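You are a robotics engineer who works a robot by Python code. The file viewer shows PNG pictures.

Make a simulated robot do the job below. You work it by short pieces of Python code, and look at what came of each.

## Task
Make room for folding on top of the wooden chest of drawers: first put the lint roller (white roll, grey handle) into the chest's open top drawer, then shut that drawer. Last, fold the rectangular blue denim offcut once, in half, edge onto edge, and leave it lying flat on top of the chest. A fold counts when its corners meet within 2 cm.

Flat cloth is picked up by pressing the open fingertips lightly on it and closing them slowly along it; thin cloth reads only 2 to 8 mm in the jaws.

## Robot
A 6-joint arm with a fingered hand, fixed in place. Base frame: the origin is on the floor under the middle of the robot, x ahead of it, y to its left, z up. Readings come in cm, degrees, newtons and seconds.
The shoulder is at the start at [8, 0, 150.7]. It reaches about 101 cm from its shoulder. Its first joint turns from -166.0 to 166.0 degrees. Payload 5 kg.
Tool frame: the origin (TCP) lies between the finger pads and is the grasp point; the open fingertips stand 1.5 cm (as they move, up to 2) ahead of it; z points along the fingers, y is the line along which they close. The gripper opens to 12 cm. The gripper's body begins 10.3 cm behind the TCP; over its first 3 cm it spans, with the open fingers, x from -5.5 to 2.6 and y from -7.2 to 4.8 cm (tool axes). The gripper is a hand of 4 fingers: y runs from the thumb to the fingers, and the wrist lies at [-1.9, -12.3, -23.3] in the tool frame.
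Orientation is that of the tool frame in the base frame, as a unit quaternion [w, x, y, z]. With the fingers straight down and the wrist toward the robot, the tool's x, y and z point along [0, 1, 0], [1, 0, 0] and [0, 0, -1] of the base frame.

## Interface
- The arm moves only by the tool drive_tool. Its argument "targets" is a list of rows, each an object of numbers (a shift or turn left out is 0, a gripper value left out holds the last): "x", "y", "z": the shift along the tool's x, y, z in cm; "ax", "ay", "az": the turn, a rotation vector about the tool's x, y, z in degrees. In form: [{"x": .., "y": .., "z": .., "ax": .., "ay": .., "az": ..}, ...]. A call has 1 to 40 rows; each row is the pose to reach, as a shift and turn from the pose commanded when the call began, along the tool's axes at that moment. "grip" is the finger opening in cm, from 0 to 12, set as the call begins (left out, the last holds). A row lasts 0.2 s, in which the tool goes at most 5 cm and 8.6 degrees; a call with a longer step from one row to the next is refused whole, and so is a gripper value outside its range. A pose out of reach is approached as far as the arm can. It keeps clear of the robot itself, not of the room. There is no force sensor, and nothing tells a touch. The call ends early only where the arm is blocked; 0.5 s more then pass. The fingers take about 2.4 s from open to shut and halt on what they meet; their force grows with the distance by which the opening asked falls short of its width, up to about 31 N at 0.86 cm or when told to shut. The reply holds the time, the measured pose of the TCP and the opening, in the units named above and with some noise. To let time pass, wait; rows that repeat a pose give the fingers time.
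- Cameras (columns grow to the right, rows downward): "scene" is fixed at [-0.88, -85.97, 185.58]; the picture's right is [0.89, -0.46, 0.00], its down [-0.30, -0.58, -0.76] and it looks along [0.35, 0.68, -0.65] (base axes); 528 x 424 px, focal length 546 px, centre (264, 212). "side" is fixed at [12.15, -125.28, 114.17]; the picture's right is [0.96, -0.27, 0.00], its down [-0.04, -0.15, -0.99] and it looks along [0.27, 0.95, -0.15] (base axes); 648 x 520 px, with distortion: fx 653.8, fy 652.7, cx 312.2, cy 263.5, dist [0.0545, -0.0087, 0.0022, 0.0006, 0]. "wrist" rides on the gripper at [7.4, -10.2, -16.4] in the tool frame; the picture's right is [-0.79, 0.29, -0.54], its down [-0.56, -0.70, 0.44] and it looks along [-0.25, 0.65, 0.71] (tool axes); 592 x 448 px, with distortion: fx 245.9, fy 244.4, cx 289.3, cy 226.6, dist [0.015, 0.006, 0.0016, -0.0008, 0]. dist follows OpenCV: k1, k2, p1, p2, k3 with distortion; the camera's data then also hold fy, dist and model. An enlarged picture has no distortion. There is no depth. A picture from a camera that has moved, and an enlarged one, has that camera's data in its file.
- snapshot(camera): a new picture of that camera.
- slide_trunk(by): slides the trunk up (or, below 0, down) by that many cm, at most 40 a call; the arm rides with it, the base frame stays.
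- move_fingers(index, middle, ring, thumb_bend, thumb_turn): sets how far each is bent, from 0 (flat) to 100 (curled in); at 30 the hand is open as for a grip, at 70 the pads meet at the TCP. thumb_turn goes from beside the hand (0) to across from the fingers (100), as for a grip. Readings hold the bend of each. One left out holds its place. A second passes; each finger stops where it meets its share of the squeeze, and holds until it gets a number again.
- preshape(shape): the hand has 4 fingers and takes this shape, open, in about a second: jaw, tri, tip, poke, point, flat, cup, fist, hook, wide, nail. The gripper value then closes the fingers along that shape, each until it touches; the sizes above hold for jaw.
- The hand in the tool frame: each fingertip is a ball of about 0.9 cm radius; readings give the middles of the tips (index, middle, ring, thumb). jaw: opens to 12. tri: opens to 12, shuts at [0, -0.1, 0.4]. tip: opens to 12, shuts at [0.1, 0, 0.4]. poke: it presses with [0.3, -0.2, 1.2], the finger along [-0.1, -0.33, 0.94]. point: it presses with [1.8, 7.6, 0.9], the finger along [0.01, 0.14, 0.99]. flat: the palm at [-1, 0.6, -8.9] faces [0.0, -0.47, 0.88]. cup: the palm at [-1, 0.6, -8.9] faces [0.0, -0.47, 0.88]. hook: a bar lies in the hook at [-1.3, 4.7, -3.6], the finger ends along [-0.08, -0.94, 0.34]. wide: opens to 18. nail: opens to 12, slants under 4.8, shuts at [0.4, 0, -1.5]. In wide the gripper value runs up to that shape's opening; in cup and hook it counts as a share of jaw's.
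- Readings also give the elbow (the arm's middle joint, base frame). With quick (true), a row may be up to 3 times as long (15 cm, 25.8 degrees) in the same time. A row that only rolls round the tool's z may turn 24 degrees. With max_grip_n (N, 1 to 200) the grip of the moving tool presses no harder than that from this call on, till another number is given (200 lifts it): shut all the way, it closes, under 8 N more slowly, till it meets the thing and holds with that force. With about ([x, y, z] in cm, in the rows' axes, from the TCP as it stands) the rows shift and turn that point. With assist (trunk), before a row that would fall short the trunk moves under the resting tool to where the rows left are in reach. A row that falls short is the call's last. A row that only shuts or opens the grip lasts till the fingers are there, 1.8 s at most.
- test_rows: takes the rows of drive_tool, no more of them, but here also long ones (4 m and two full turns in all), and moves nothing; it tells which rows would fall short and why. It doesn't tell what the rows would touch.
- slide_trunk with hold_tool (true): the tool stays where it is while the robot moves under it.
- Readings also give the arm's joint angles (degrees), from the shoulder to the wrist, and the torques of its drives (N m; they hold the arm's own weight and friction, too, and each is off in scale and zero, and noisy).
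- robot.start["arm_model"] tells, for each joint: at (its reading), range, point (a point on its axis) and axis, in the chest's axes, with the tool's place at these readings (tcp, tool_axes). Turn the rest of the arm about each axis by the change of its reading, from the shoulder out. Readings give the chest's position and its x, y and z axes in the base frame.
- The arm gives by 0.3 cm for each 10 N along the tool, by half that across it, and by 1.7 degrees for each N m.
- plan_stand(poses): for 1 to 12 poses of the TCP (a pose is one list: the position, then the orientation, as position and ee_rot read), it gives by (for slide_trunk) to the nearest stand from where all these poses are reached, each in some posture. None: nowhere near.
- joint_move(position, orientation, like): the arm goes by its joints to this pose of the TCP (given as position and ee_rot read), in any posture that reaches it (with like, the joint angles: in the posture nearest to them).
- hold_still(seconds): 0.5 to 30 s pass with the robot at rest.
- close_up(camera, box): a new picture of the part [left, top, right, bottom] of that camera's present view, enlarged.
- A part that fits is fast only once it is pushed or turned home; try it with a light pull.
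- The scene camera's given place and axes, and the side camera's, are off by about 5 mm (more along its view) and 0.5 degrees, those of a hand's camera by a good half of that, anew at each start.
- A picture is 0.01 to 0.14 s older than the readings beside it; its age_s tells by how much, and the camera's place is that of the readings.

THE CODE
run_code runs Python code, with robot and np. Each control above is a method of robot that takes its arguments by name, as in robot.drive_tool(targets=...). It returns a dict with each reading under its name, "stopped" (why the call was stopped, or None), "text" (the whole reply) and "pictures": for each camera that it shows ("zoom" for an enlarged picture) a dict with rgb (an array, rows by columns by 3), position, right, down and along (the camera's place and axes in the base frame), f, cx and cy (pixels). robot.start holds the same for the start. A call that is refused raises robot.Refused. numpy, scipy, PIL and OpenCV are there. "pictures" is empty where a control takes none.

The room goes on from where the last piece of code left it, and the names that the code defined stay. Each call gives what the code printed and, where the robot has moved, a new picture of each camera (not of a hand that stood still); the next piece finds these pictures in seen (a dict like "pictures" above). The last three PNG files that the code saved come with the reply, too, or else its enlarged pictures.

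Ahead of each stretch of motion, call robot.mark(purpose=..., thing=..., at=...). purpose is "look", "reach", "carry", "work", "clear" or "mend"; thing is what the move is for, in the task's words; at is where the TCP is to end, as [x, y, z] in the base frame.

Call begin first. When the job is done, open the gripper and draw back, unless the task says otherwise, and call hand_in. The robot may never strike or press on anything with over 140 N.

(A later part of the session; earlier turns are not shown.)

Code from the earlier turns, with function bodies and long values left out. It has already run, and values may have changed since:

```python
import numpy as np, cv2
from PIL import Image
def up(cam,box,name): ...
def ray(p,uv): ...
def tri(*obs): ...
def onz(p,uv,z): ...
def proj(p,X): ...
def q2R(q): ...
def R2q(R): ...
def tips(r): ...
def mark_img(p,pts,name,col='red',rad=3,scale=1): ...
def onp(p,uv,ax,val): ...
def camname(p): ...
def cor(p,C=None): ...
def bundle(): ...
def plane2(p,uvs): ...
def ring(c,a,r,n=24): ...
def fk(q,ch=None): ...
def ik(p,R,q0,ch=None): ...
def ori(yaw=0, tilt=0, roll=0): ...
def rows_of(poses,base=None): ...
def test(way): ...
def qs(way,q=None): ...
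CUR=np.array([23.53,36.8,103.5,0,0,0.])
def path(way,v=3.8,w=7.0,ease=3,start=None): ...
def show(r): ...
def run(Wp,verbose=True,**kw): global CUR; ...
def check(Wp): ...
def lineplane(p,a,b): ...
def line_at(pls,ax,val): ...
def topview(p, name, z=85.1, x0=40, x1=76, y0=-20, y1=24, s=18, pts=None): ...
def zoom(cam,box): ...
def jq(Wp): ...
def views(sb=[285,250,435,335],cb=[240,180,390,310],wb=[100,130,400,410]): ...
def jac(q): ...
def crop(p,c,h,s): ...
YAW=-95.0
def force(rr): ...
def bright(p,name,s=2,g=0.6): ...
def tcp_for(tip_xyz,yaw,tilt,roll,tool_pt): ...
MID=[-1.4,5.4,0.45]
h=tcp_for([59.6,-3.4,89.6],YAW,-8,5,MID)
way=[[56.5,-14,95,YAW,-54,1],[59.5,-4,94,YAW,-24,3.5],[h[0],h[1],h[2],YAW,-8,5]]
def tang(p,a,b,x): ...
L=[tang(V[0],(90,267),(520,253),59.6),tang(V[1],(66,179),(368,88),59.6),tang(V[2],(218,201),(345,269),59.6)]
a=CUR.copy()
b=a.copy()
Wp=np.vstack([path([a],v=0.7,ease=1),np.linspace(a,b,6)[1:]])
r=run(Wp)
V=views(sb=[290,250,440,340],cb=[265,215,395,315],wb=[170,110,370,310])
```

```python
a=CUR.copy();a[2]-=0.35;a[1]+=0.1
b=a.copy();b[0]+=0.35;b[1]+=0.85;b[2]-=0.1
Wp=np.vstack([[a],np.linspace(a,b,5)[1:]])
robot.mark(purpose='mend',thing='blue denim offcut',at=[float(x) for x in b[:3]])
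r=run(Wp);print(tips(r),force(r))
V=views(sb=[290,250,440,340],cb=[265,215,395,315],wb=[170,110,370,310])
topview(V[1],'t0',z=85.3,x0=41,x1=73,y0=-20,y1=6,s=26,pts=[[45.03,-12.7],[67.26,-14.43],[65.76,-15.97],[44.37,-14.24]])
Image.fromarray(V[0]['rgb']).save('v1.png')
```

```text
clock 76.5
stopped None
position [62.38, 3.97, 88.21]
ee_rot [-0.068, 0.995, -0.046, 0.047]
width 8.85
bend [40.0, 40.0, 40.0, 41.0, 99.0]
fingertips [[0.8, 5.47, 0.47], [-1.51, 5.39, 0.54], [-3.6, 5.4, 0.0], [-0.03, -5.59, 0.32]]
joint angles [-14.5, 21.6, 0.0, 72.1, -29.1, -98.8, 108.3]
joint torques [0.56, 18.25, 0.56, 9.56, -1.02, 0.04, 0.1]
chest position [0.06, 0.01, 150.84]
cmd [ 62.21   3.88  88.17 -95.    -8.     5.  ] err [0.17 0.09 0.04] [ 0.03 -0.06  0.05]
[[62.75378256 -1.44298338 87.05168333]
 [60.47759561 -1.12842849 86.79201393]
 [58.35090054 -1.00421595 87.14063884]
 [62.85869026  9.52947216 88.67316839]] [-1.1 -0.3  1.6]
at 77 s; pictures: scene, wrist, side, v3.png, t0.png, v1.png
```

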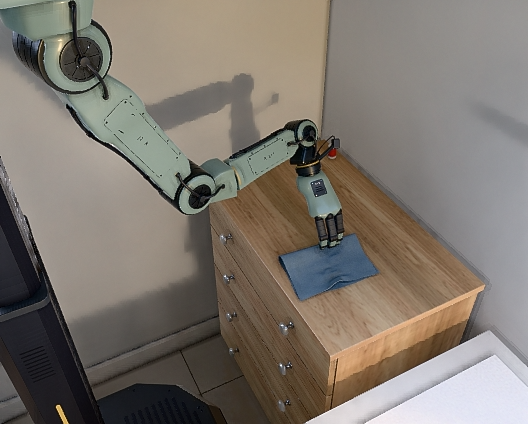

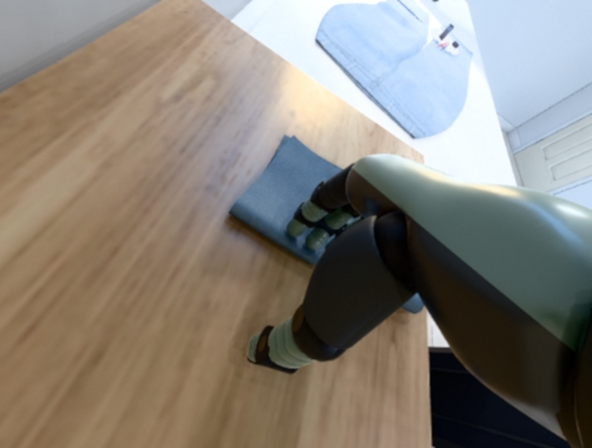

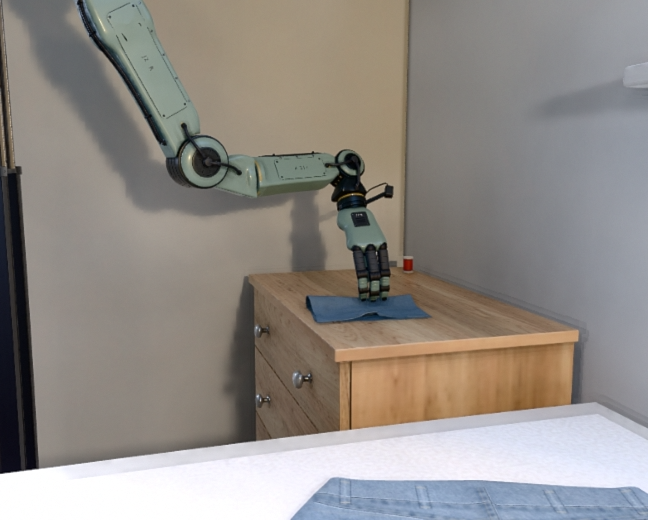

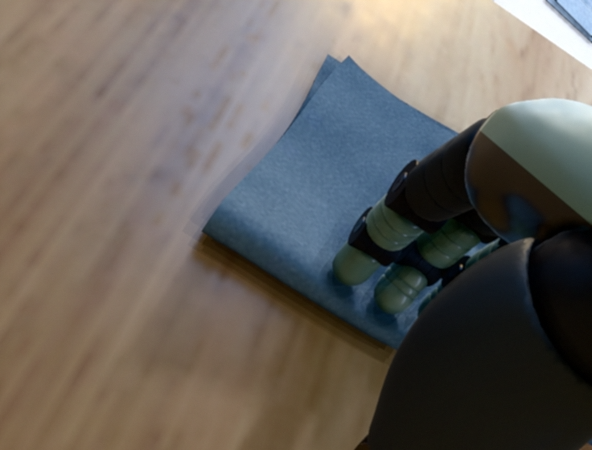

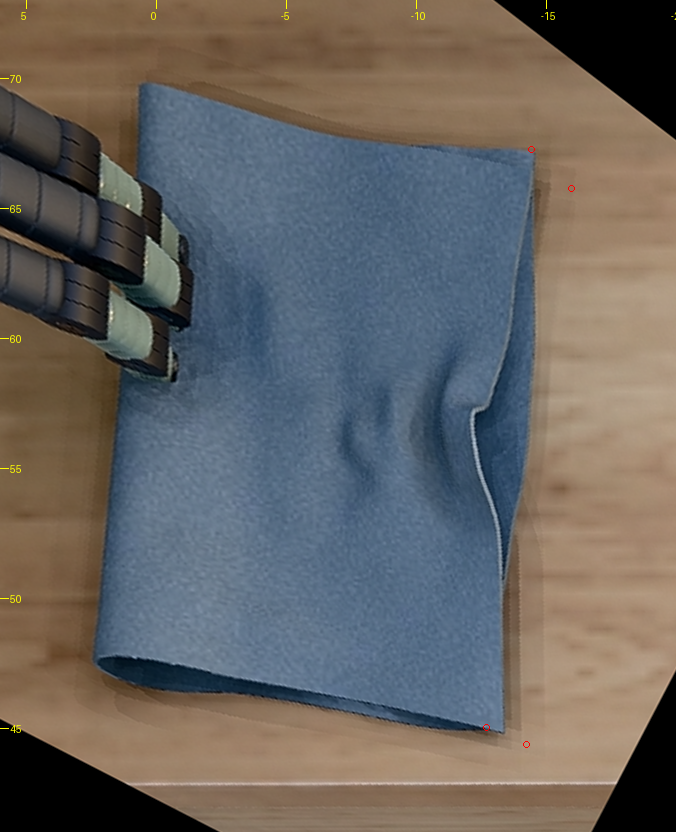

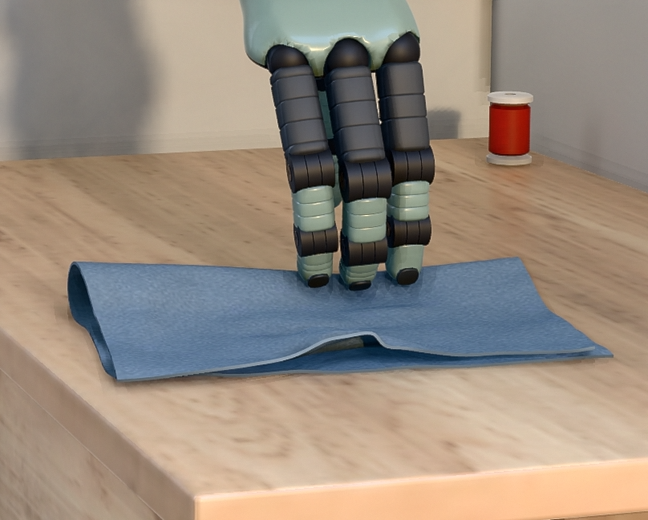

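```python
a=CUR.copy();a[2]-=0.8
robot.mark(purpose='work',thing='blue denim offcut',at=[float(x) for x in a[:3]])
r=run(np.vstack([np.linspace(CUR,a,3)[1:],[a]*3]));print(force(r))
p1=zoom('side',[290,250,440,340]);Image.fromarray(p1['rgb']).save('p1.png')
b=CUR.copy();b[2]+=4.2
robot.mark(purpose='clear',thing='blue denim offcut',at=[float(x) for x in b[:3]])
r=run(path([b],v=1.2,ease=2))
V=[zoom('side',[290,250,440,340]),zoom('scene',[265,215,395,315]),zoom('wrist',[170,110,370,310])]
topview(V[1],'t0',z=85.3,x0=41,x1=73,y0=-20,y1=6,s=26,pts=[[45.03,-12.7],[67.26,-14.43]])
Image.fromarray(V[0]['rgb']).save('v1.png')
```

```text
clock 77.7
stopped None
position [62.19, 3.93, 87.46]
ee_rot [-0.067, 0.996, -0.047, 0.045]
width 8.87
bend [40.0, 40.0, 40.0, 41.0, 99.0]
fingertips [[0.8, 5.47, 0.47], [-1.33, 5.4, 0.4], [-3.6, 5.4, 0.0], [-0.03, -5.59, 0.32]]
joint angles [-14.6, 21.8, 0.0, 70.5, -29.2, -97.8, 108.9]
joint torques [0.3, 17.59, 0.83, 8.59, -0.86, 0.29, 0.25]
chest position [-0.07, -0.01, 150.74]
cmd [ 62.21   3.88  87.37 -95.    -8.     5.  ] err [-0.02  0.05  0.09] [-0.08  0.18 -0.05]
[-2.5 -0.   4.6]
clock 79.2
stopped None
position [62.21, 3.93, 91.7]
ee_rot [-0.068, 0.996, -0.046, 0.047]
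width 8.91
bend [40.0, 40.0, 40.0, 41.0, 99.0]
fingertips [[0.8, 5.47, 0.47], [-1.43, 5.41, 0.51], [-3.6, 5.4, 0.0], [-0.03, -5.59, 0.32]]
joint angles [-14.5, 21.5, 0.0, 78.2, -29.7, -103.9, 105.3]
joint torques [0.42, 19.07, 0.13, 9.7, -1.12, 0.21, 0.23]
chest position [-0.02, -0.01, 150.74]
cmd [ 62.21   3.88  91.57 -95.    -8.     5.  ] err [0.   0.05 0.13] [ 0.02 -0.06  0.06]
at 79 s; pictures: scene, wrist, side, p1.png, t0.png, v1.png
```

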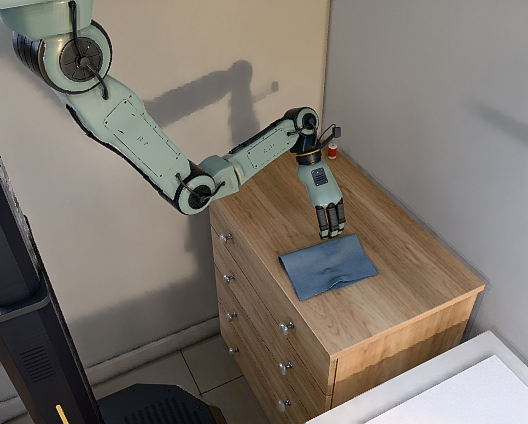

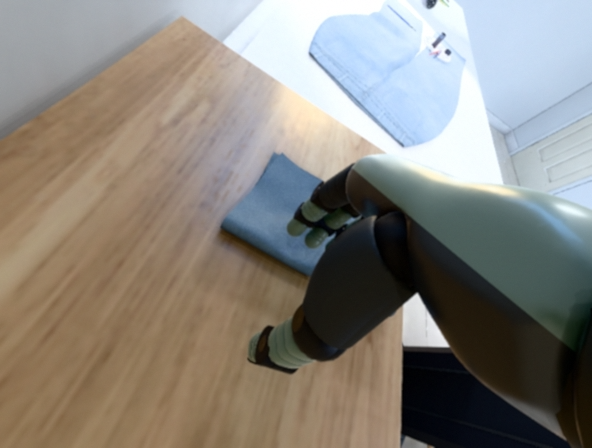

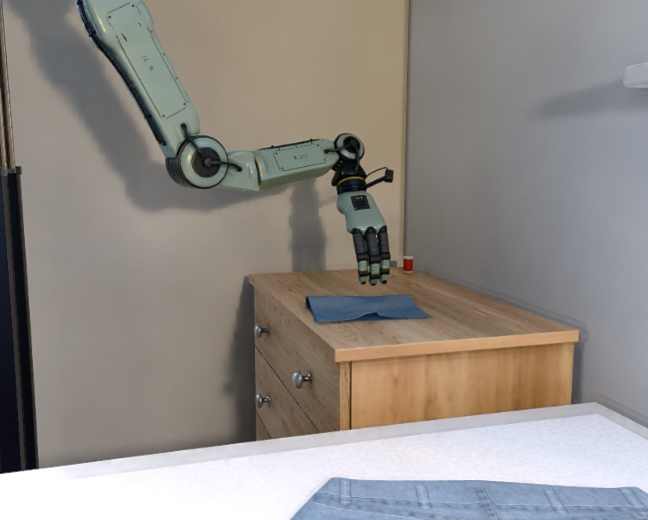

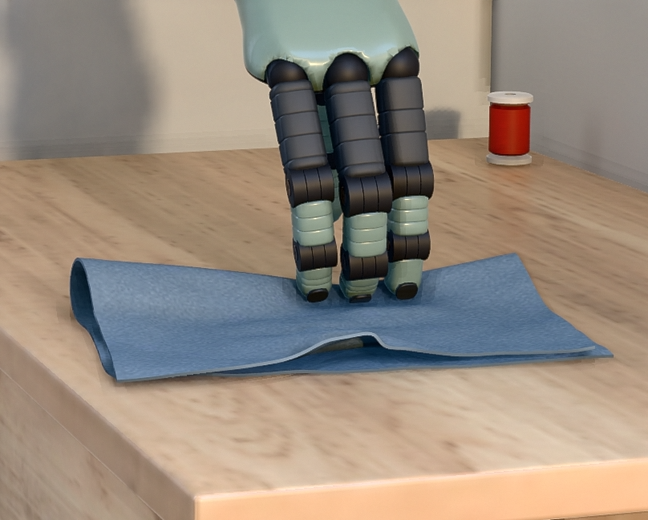

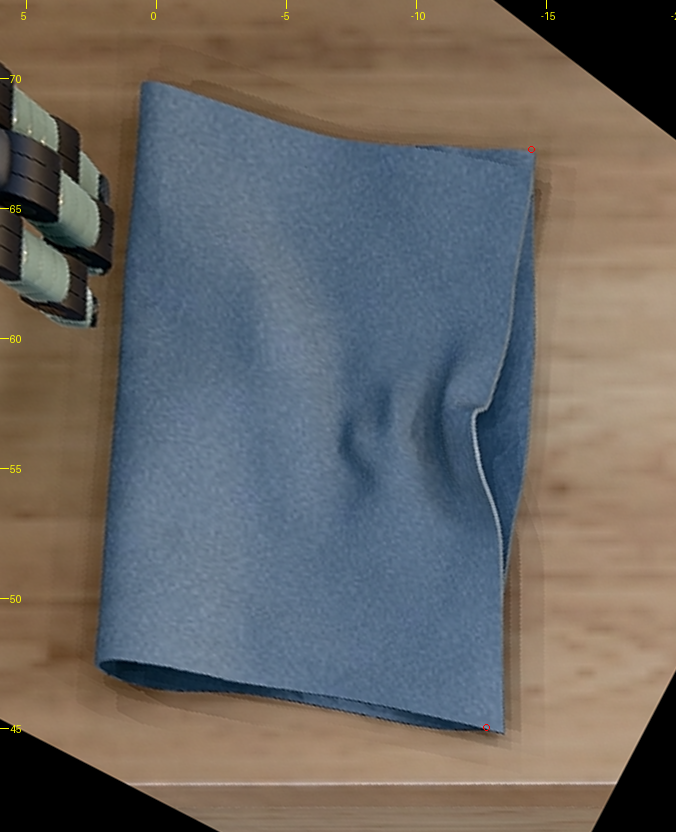

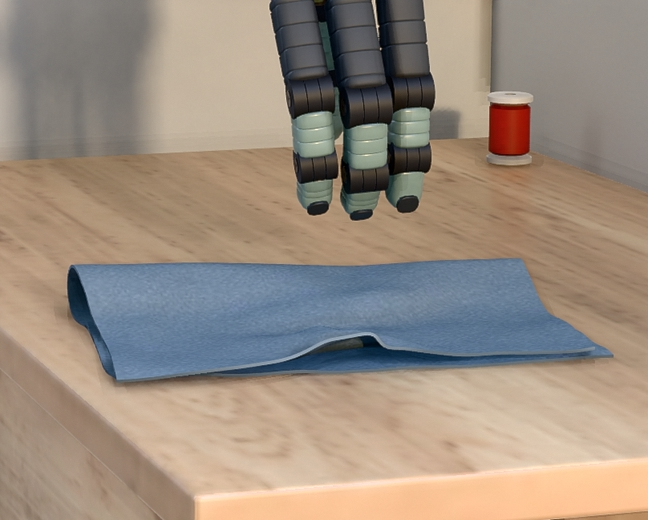

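```python
s1=zoom('side',[300,290,345,332]);bright(s1,'s1',2,0.9)
s2=zoom('scene',[272,245,322,310]);bright(s2,'s2',2,0.9)
s3=zoom('scene',[345,228,395,285]);bright(s3,'s3',2,0.9)
for uv,y in(((76,264),0.0),((200,262),-0.5),((350,266),-0.9),((450,260),-1.1),((520,259),-1.4)):
    X=onp(cor(V[0]),uv,1,y);print(X,round(X[2]-84.85,2))
```

```text
[46.85  0.   87.57] 2.72
[52.77 -0.5  87.42] 2.57
[60.16 -0.9  86.87] 2.02
[65.22 -1.1  86.91] 2.06
[68.74 -1.4  86.81] 1.96
at 79 s; pictures: s1.png, s2.png, s3.png
```

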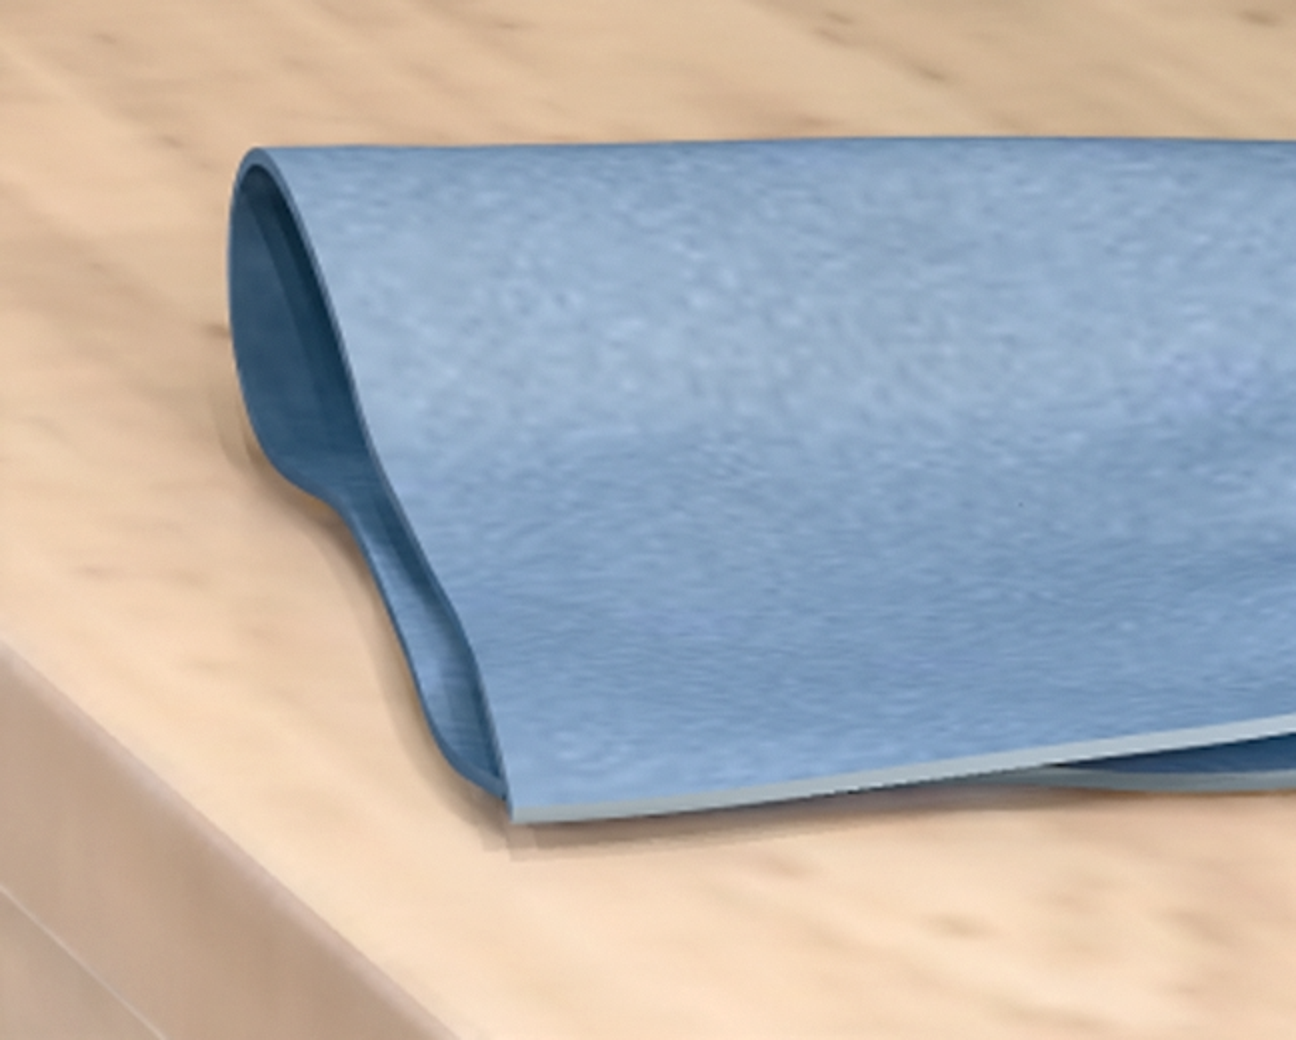

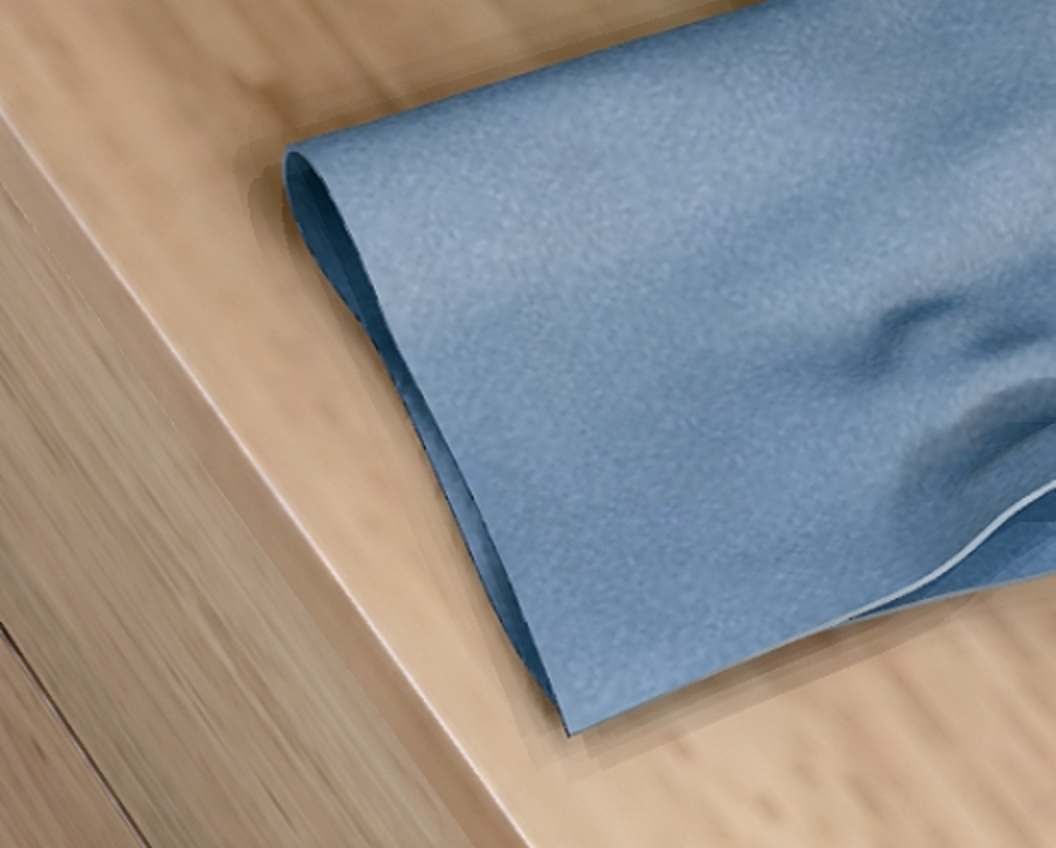

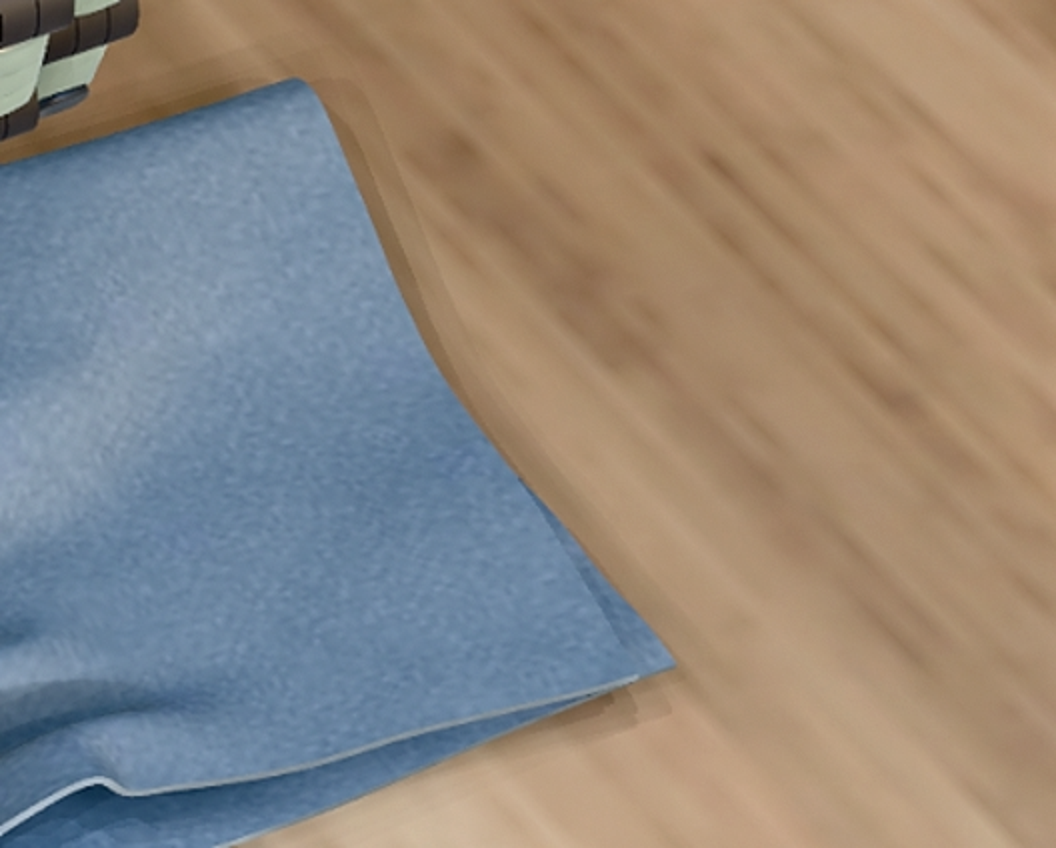

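```python
h=tcp_for([50.0,-0.05,88.9],YAW,-8,6,MID);a=h.copy();a[2]=87.3;print(h)
way=[[56,4.6,91.5,YAW,-8,5.5],[h[0]+0.3,h[1],h[2]+0.3,YAW,-8,6]]
Wp=path(way,v=2.4,ease=2)
A=np.r_[a,YAW,-8,6]
Wd=np.vstack([path([A],v=0.8,ease=1,start=Wp[-1]),[A]*3])
Wp=np.vstack([Wp,Wd]);Q=jq(Wp)
if check(Wp):
    robot.mark(purpose='work',thing='blue denim offcut',at=[float(x) for x in a])
    r=run(Wp);print(force(r),tips(r))
    p1=zoom('side',[290,250,440,340]);Image.fromarray(p1['rgb']).save('p1.png')
```

```text
[51.79903082  5.07751205 90.2396299 ]
[ -20.    6.    0.   80.  -30. -109.  105.] [ -15.   20.    0.   96.  -29. -104.  111.] [1. 3. 0. 4. 0. 2. 1.]
every row is in reach
clock 82.0
stopped None
position [51.99, 5.0, 87.41]
ee_rot [-0.064, 0.995, -0.045, 0.054]
width 8.9
bend [40.0, 40.0, 40.0, 41.0, 99.0]
fingertips [[0.8, 5.47, 0.47], [-1.35, 5.41, 0.43], [-3.6, 5.4, 0.0], [-0.03, -5.59, 0.32]]
joint angles [-19.7, 6.9, 0.0, 91.4, -29.8, -104.7, 110.9]
joint torques [0.36, 12.05, 0.75, 8.34, -0.37, 0.3, 0.18]
chest position [-0.06, -0.03, 150.74]
cmd [ 51.8    5.08  87.3  -95.    -8.     6.  ] err [ 0.19 -0.08  0.11] [-0.38  0.14  0.23]
[-2.2  0.4 10.2] [[ 5.23828961e+01 -4.22586386e-01  8.63041114e+01]
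 [ 5.02545922e+01 -1.60638179e-01  8.61326303e+01]
 [ 4.79789444e+01  1.37581051e-02  8.63288779e+01]
 [ 5.24589413e+01  1.05636364e+01  8.78312418e+01]]
at 82 s; pictures: scene, wrist, side, p1.png
```

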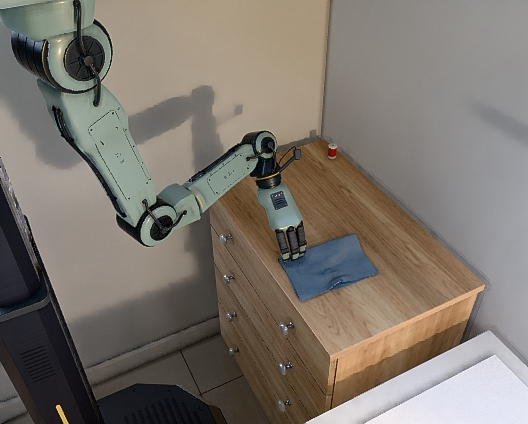

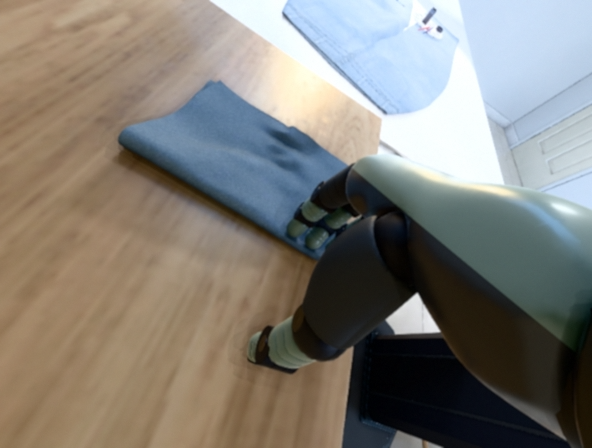

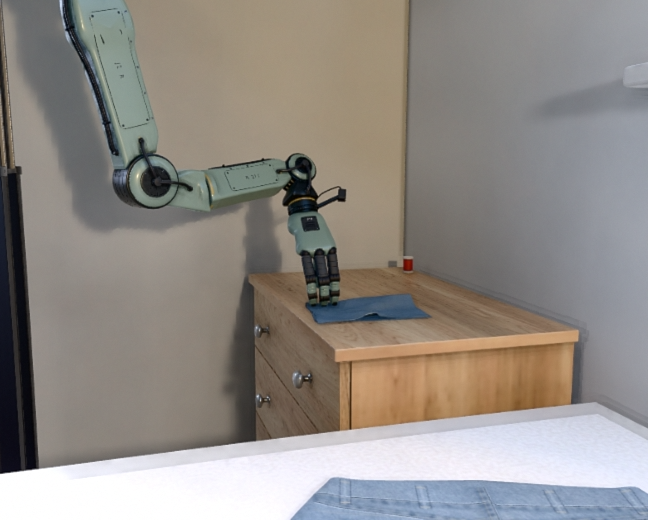

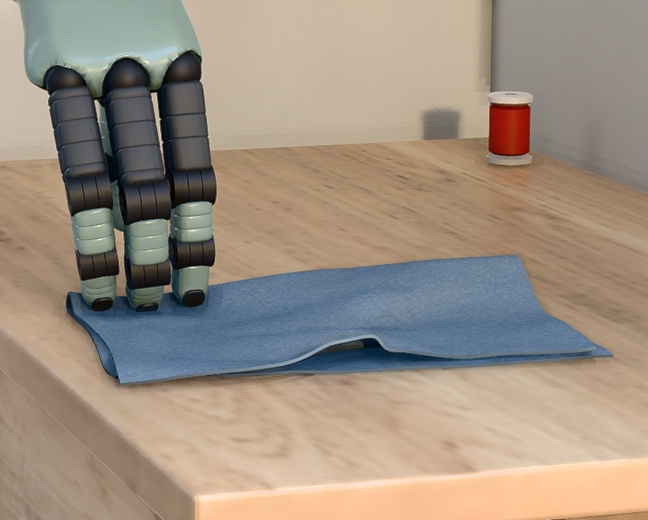

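```python
b=CUR.copy();b[2]=91.3
W1_=path([b],v=1.5,ease=2)
W2_=path([[48,9,97,-72,-8,3],[38,21,103,-25,-3,0]],v=3.4,start=b)
Q=jq(np.vstack([W1_,W2_]))
if check(np.vstack([W1_,W2_])):
    robot.mark(purpose='clear',thing='blue denim offcut',at=[38,21,103])
    r=run(W1_,verbose=False)
    r=run(W2_,grip=12)
    V=[zoom('side',[290,250,440,340]),zoom('scene',[265,215,395,315])]
    topview(V[1],'t0',z=85.3,x0=41,x1=73,y0=-20,y1=6,s=26,pts=[[45.03,-12.7],[67.26,-14.43]])
    Image.fromarray(V[0]['rgb']).save('v1.png');Image.fromarray(V[1]['rgb']).save('v2.png')
```

```text
[ -51.   -4.    0.   93.  -36. -115.   58.] [ -20.    7.    0.  131.  -30. -105.  111.] [4. 1. 0. 4. 1. 2. 6.]
every row is in reach
clock 86.6
stopped None
position [38.06, 20.79, 102.93]
ee_rot [-0.02, 0.842, 0.539, -0.016]
width 11.47
bend [30.0, 30.0, 30.0, 34.0, 97.0]
fingertips [[0.87, 6.9, 0.42], [-1.46, 6.91, 0.56], [-3.65, 6.86, 0.04], [0.0, -7.0, 0.23]]
joint angles [-51.1, -4.1, 0.0, 130.4, -36.1, -112.6, 57.5]
joint torques [0.79, 7.66, 0.73, 9.7, -0.93, 1.04, 0.15]
chest position [-0.02, -0.01, 150.74]
cmd [ 38.  21. 103. -25.  -3.   0.] err [ 0.06 -0.21 -0.07] [-0.31  0.06  0.26]
at 87 s; pictures: scene, wrist, side, t0.png, v1.png, v2.png
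```

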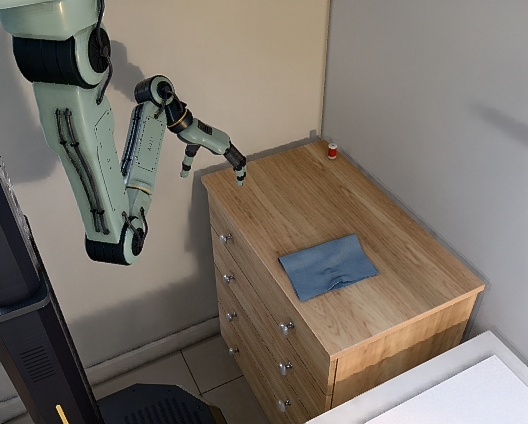

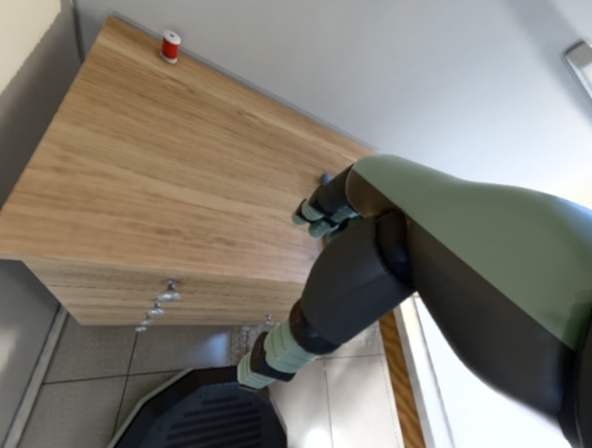

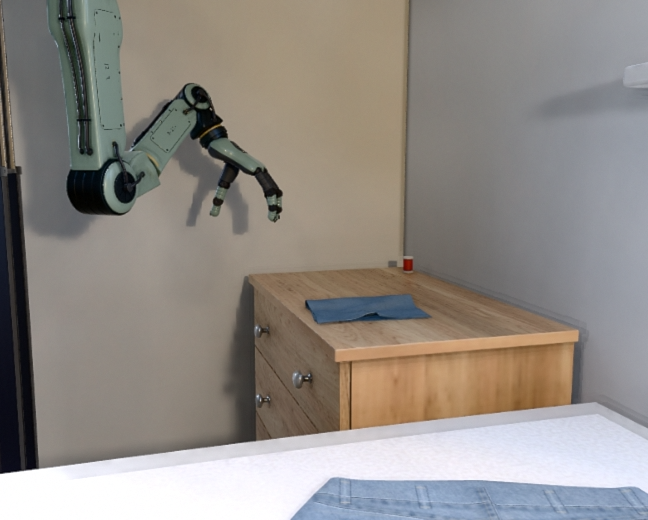

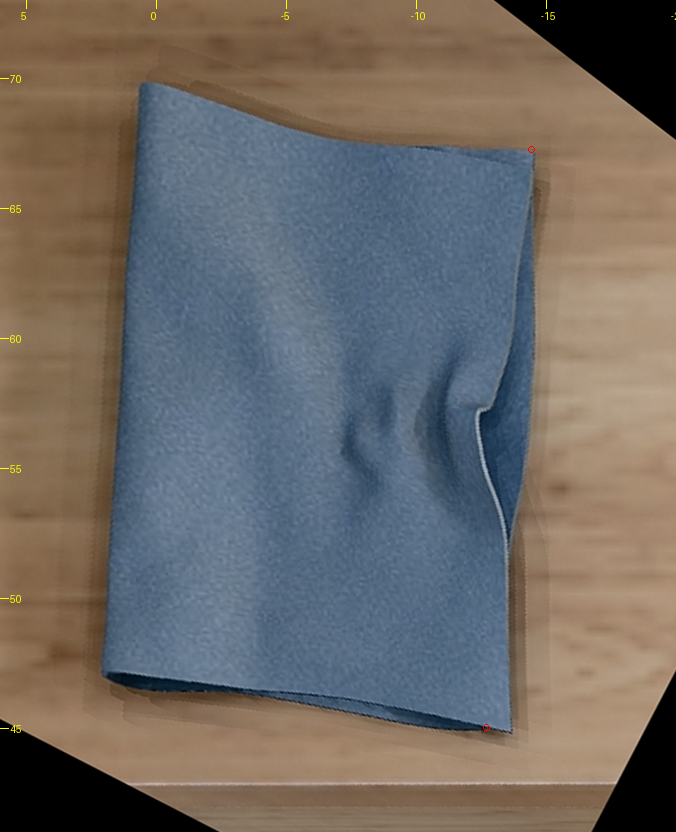

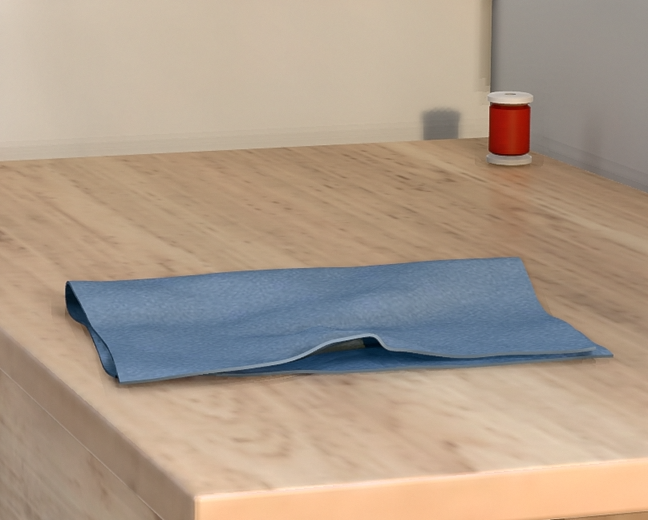

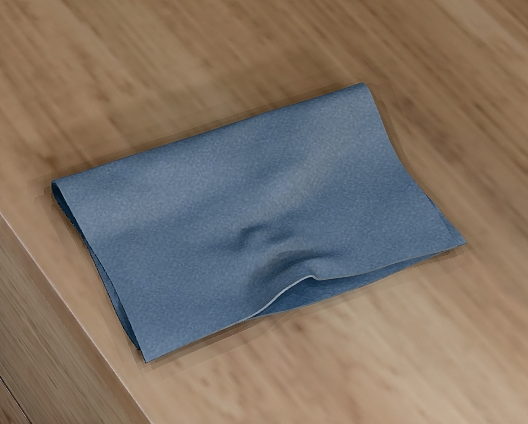

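```python
FL=tri((cor(V[0]),(120,382)),(cor(V[1]),(146,362)))[0]
BL=tri((cor(V[0]),(595,349)),(cor(V[1]),(456,246)))[0]
BR=tri((cor(V[0]),(613,355)),(cor(V[1]),(466,243)))[0]
FR=np.array([45.03,-12.7,85.3])
print(FL,BL,BR,'gaps',np.linalg.norm(FL-FR).round(2),np.linalg.norm(BL-BR).round(2))
print('lip',tri((cor(V[0]),(372,335)),(cor(V[1]),(311,275))))
for uv,y in(((72,281),0.2),((200,274),-0.3),((350,266),-0.9),((520,258),-1.4)):
    X=onp(cor(V[0]),uv,1,y);print(round(X[2]-84.85,2))
b2=zoom('scene',[270,325,370,424]);Image.fromarray(b2['rgb']).save('b2.png')
f1=zoom('scene',[310,130,420,230]);Image.fromarray(f1['rgb']).save('f1.png')
s1=zoom('side',[300,290,345,332]);Image.fromarray(s1['rgb']).save('s1.png')
```

```text
[ 44.94 -13.62  85.29] [ 66.33 -14.6   85.49] [ 67.29 -14.41  85.11] gaps 0.92 1.05
lip (array([ 56.49, -13.21,  86.48]), array([0.03, 0.03]))
1.88
1.95
2.02
2.01
at 87 s; pictures: b2.png, f1.png, s1.png
```

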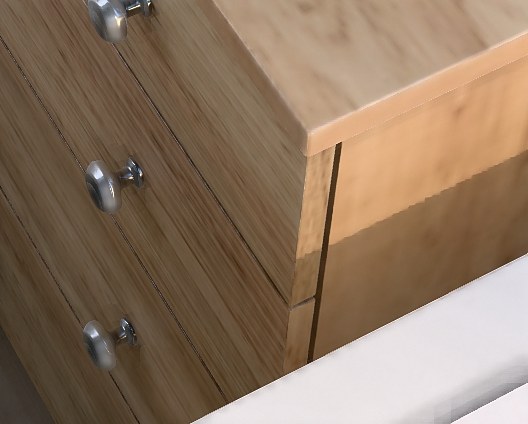

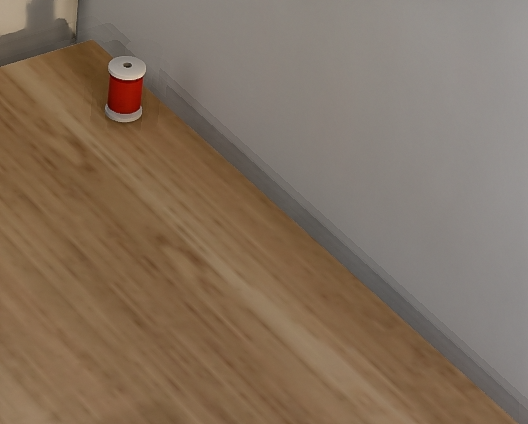

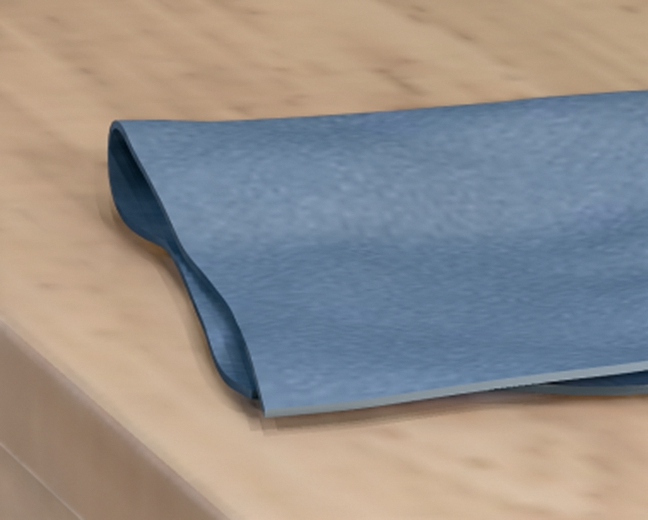

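Request:
hand_in()

```text
Handed in.
```

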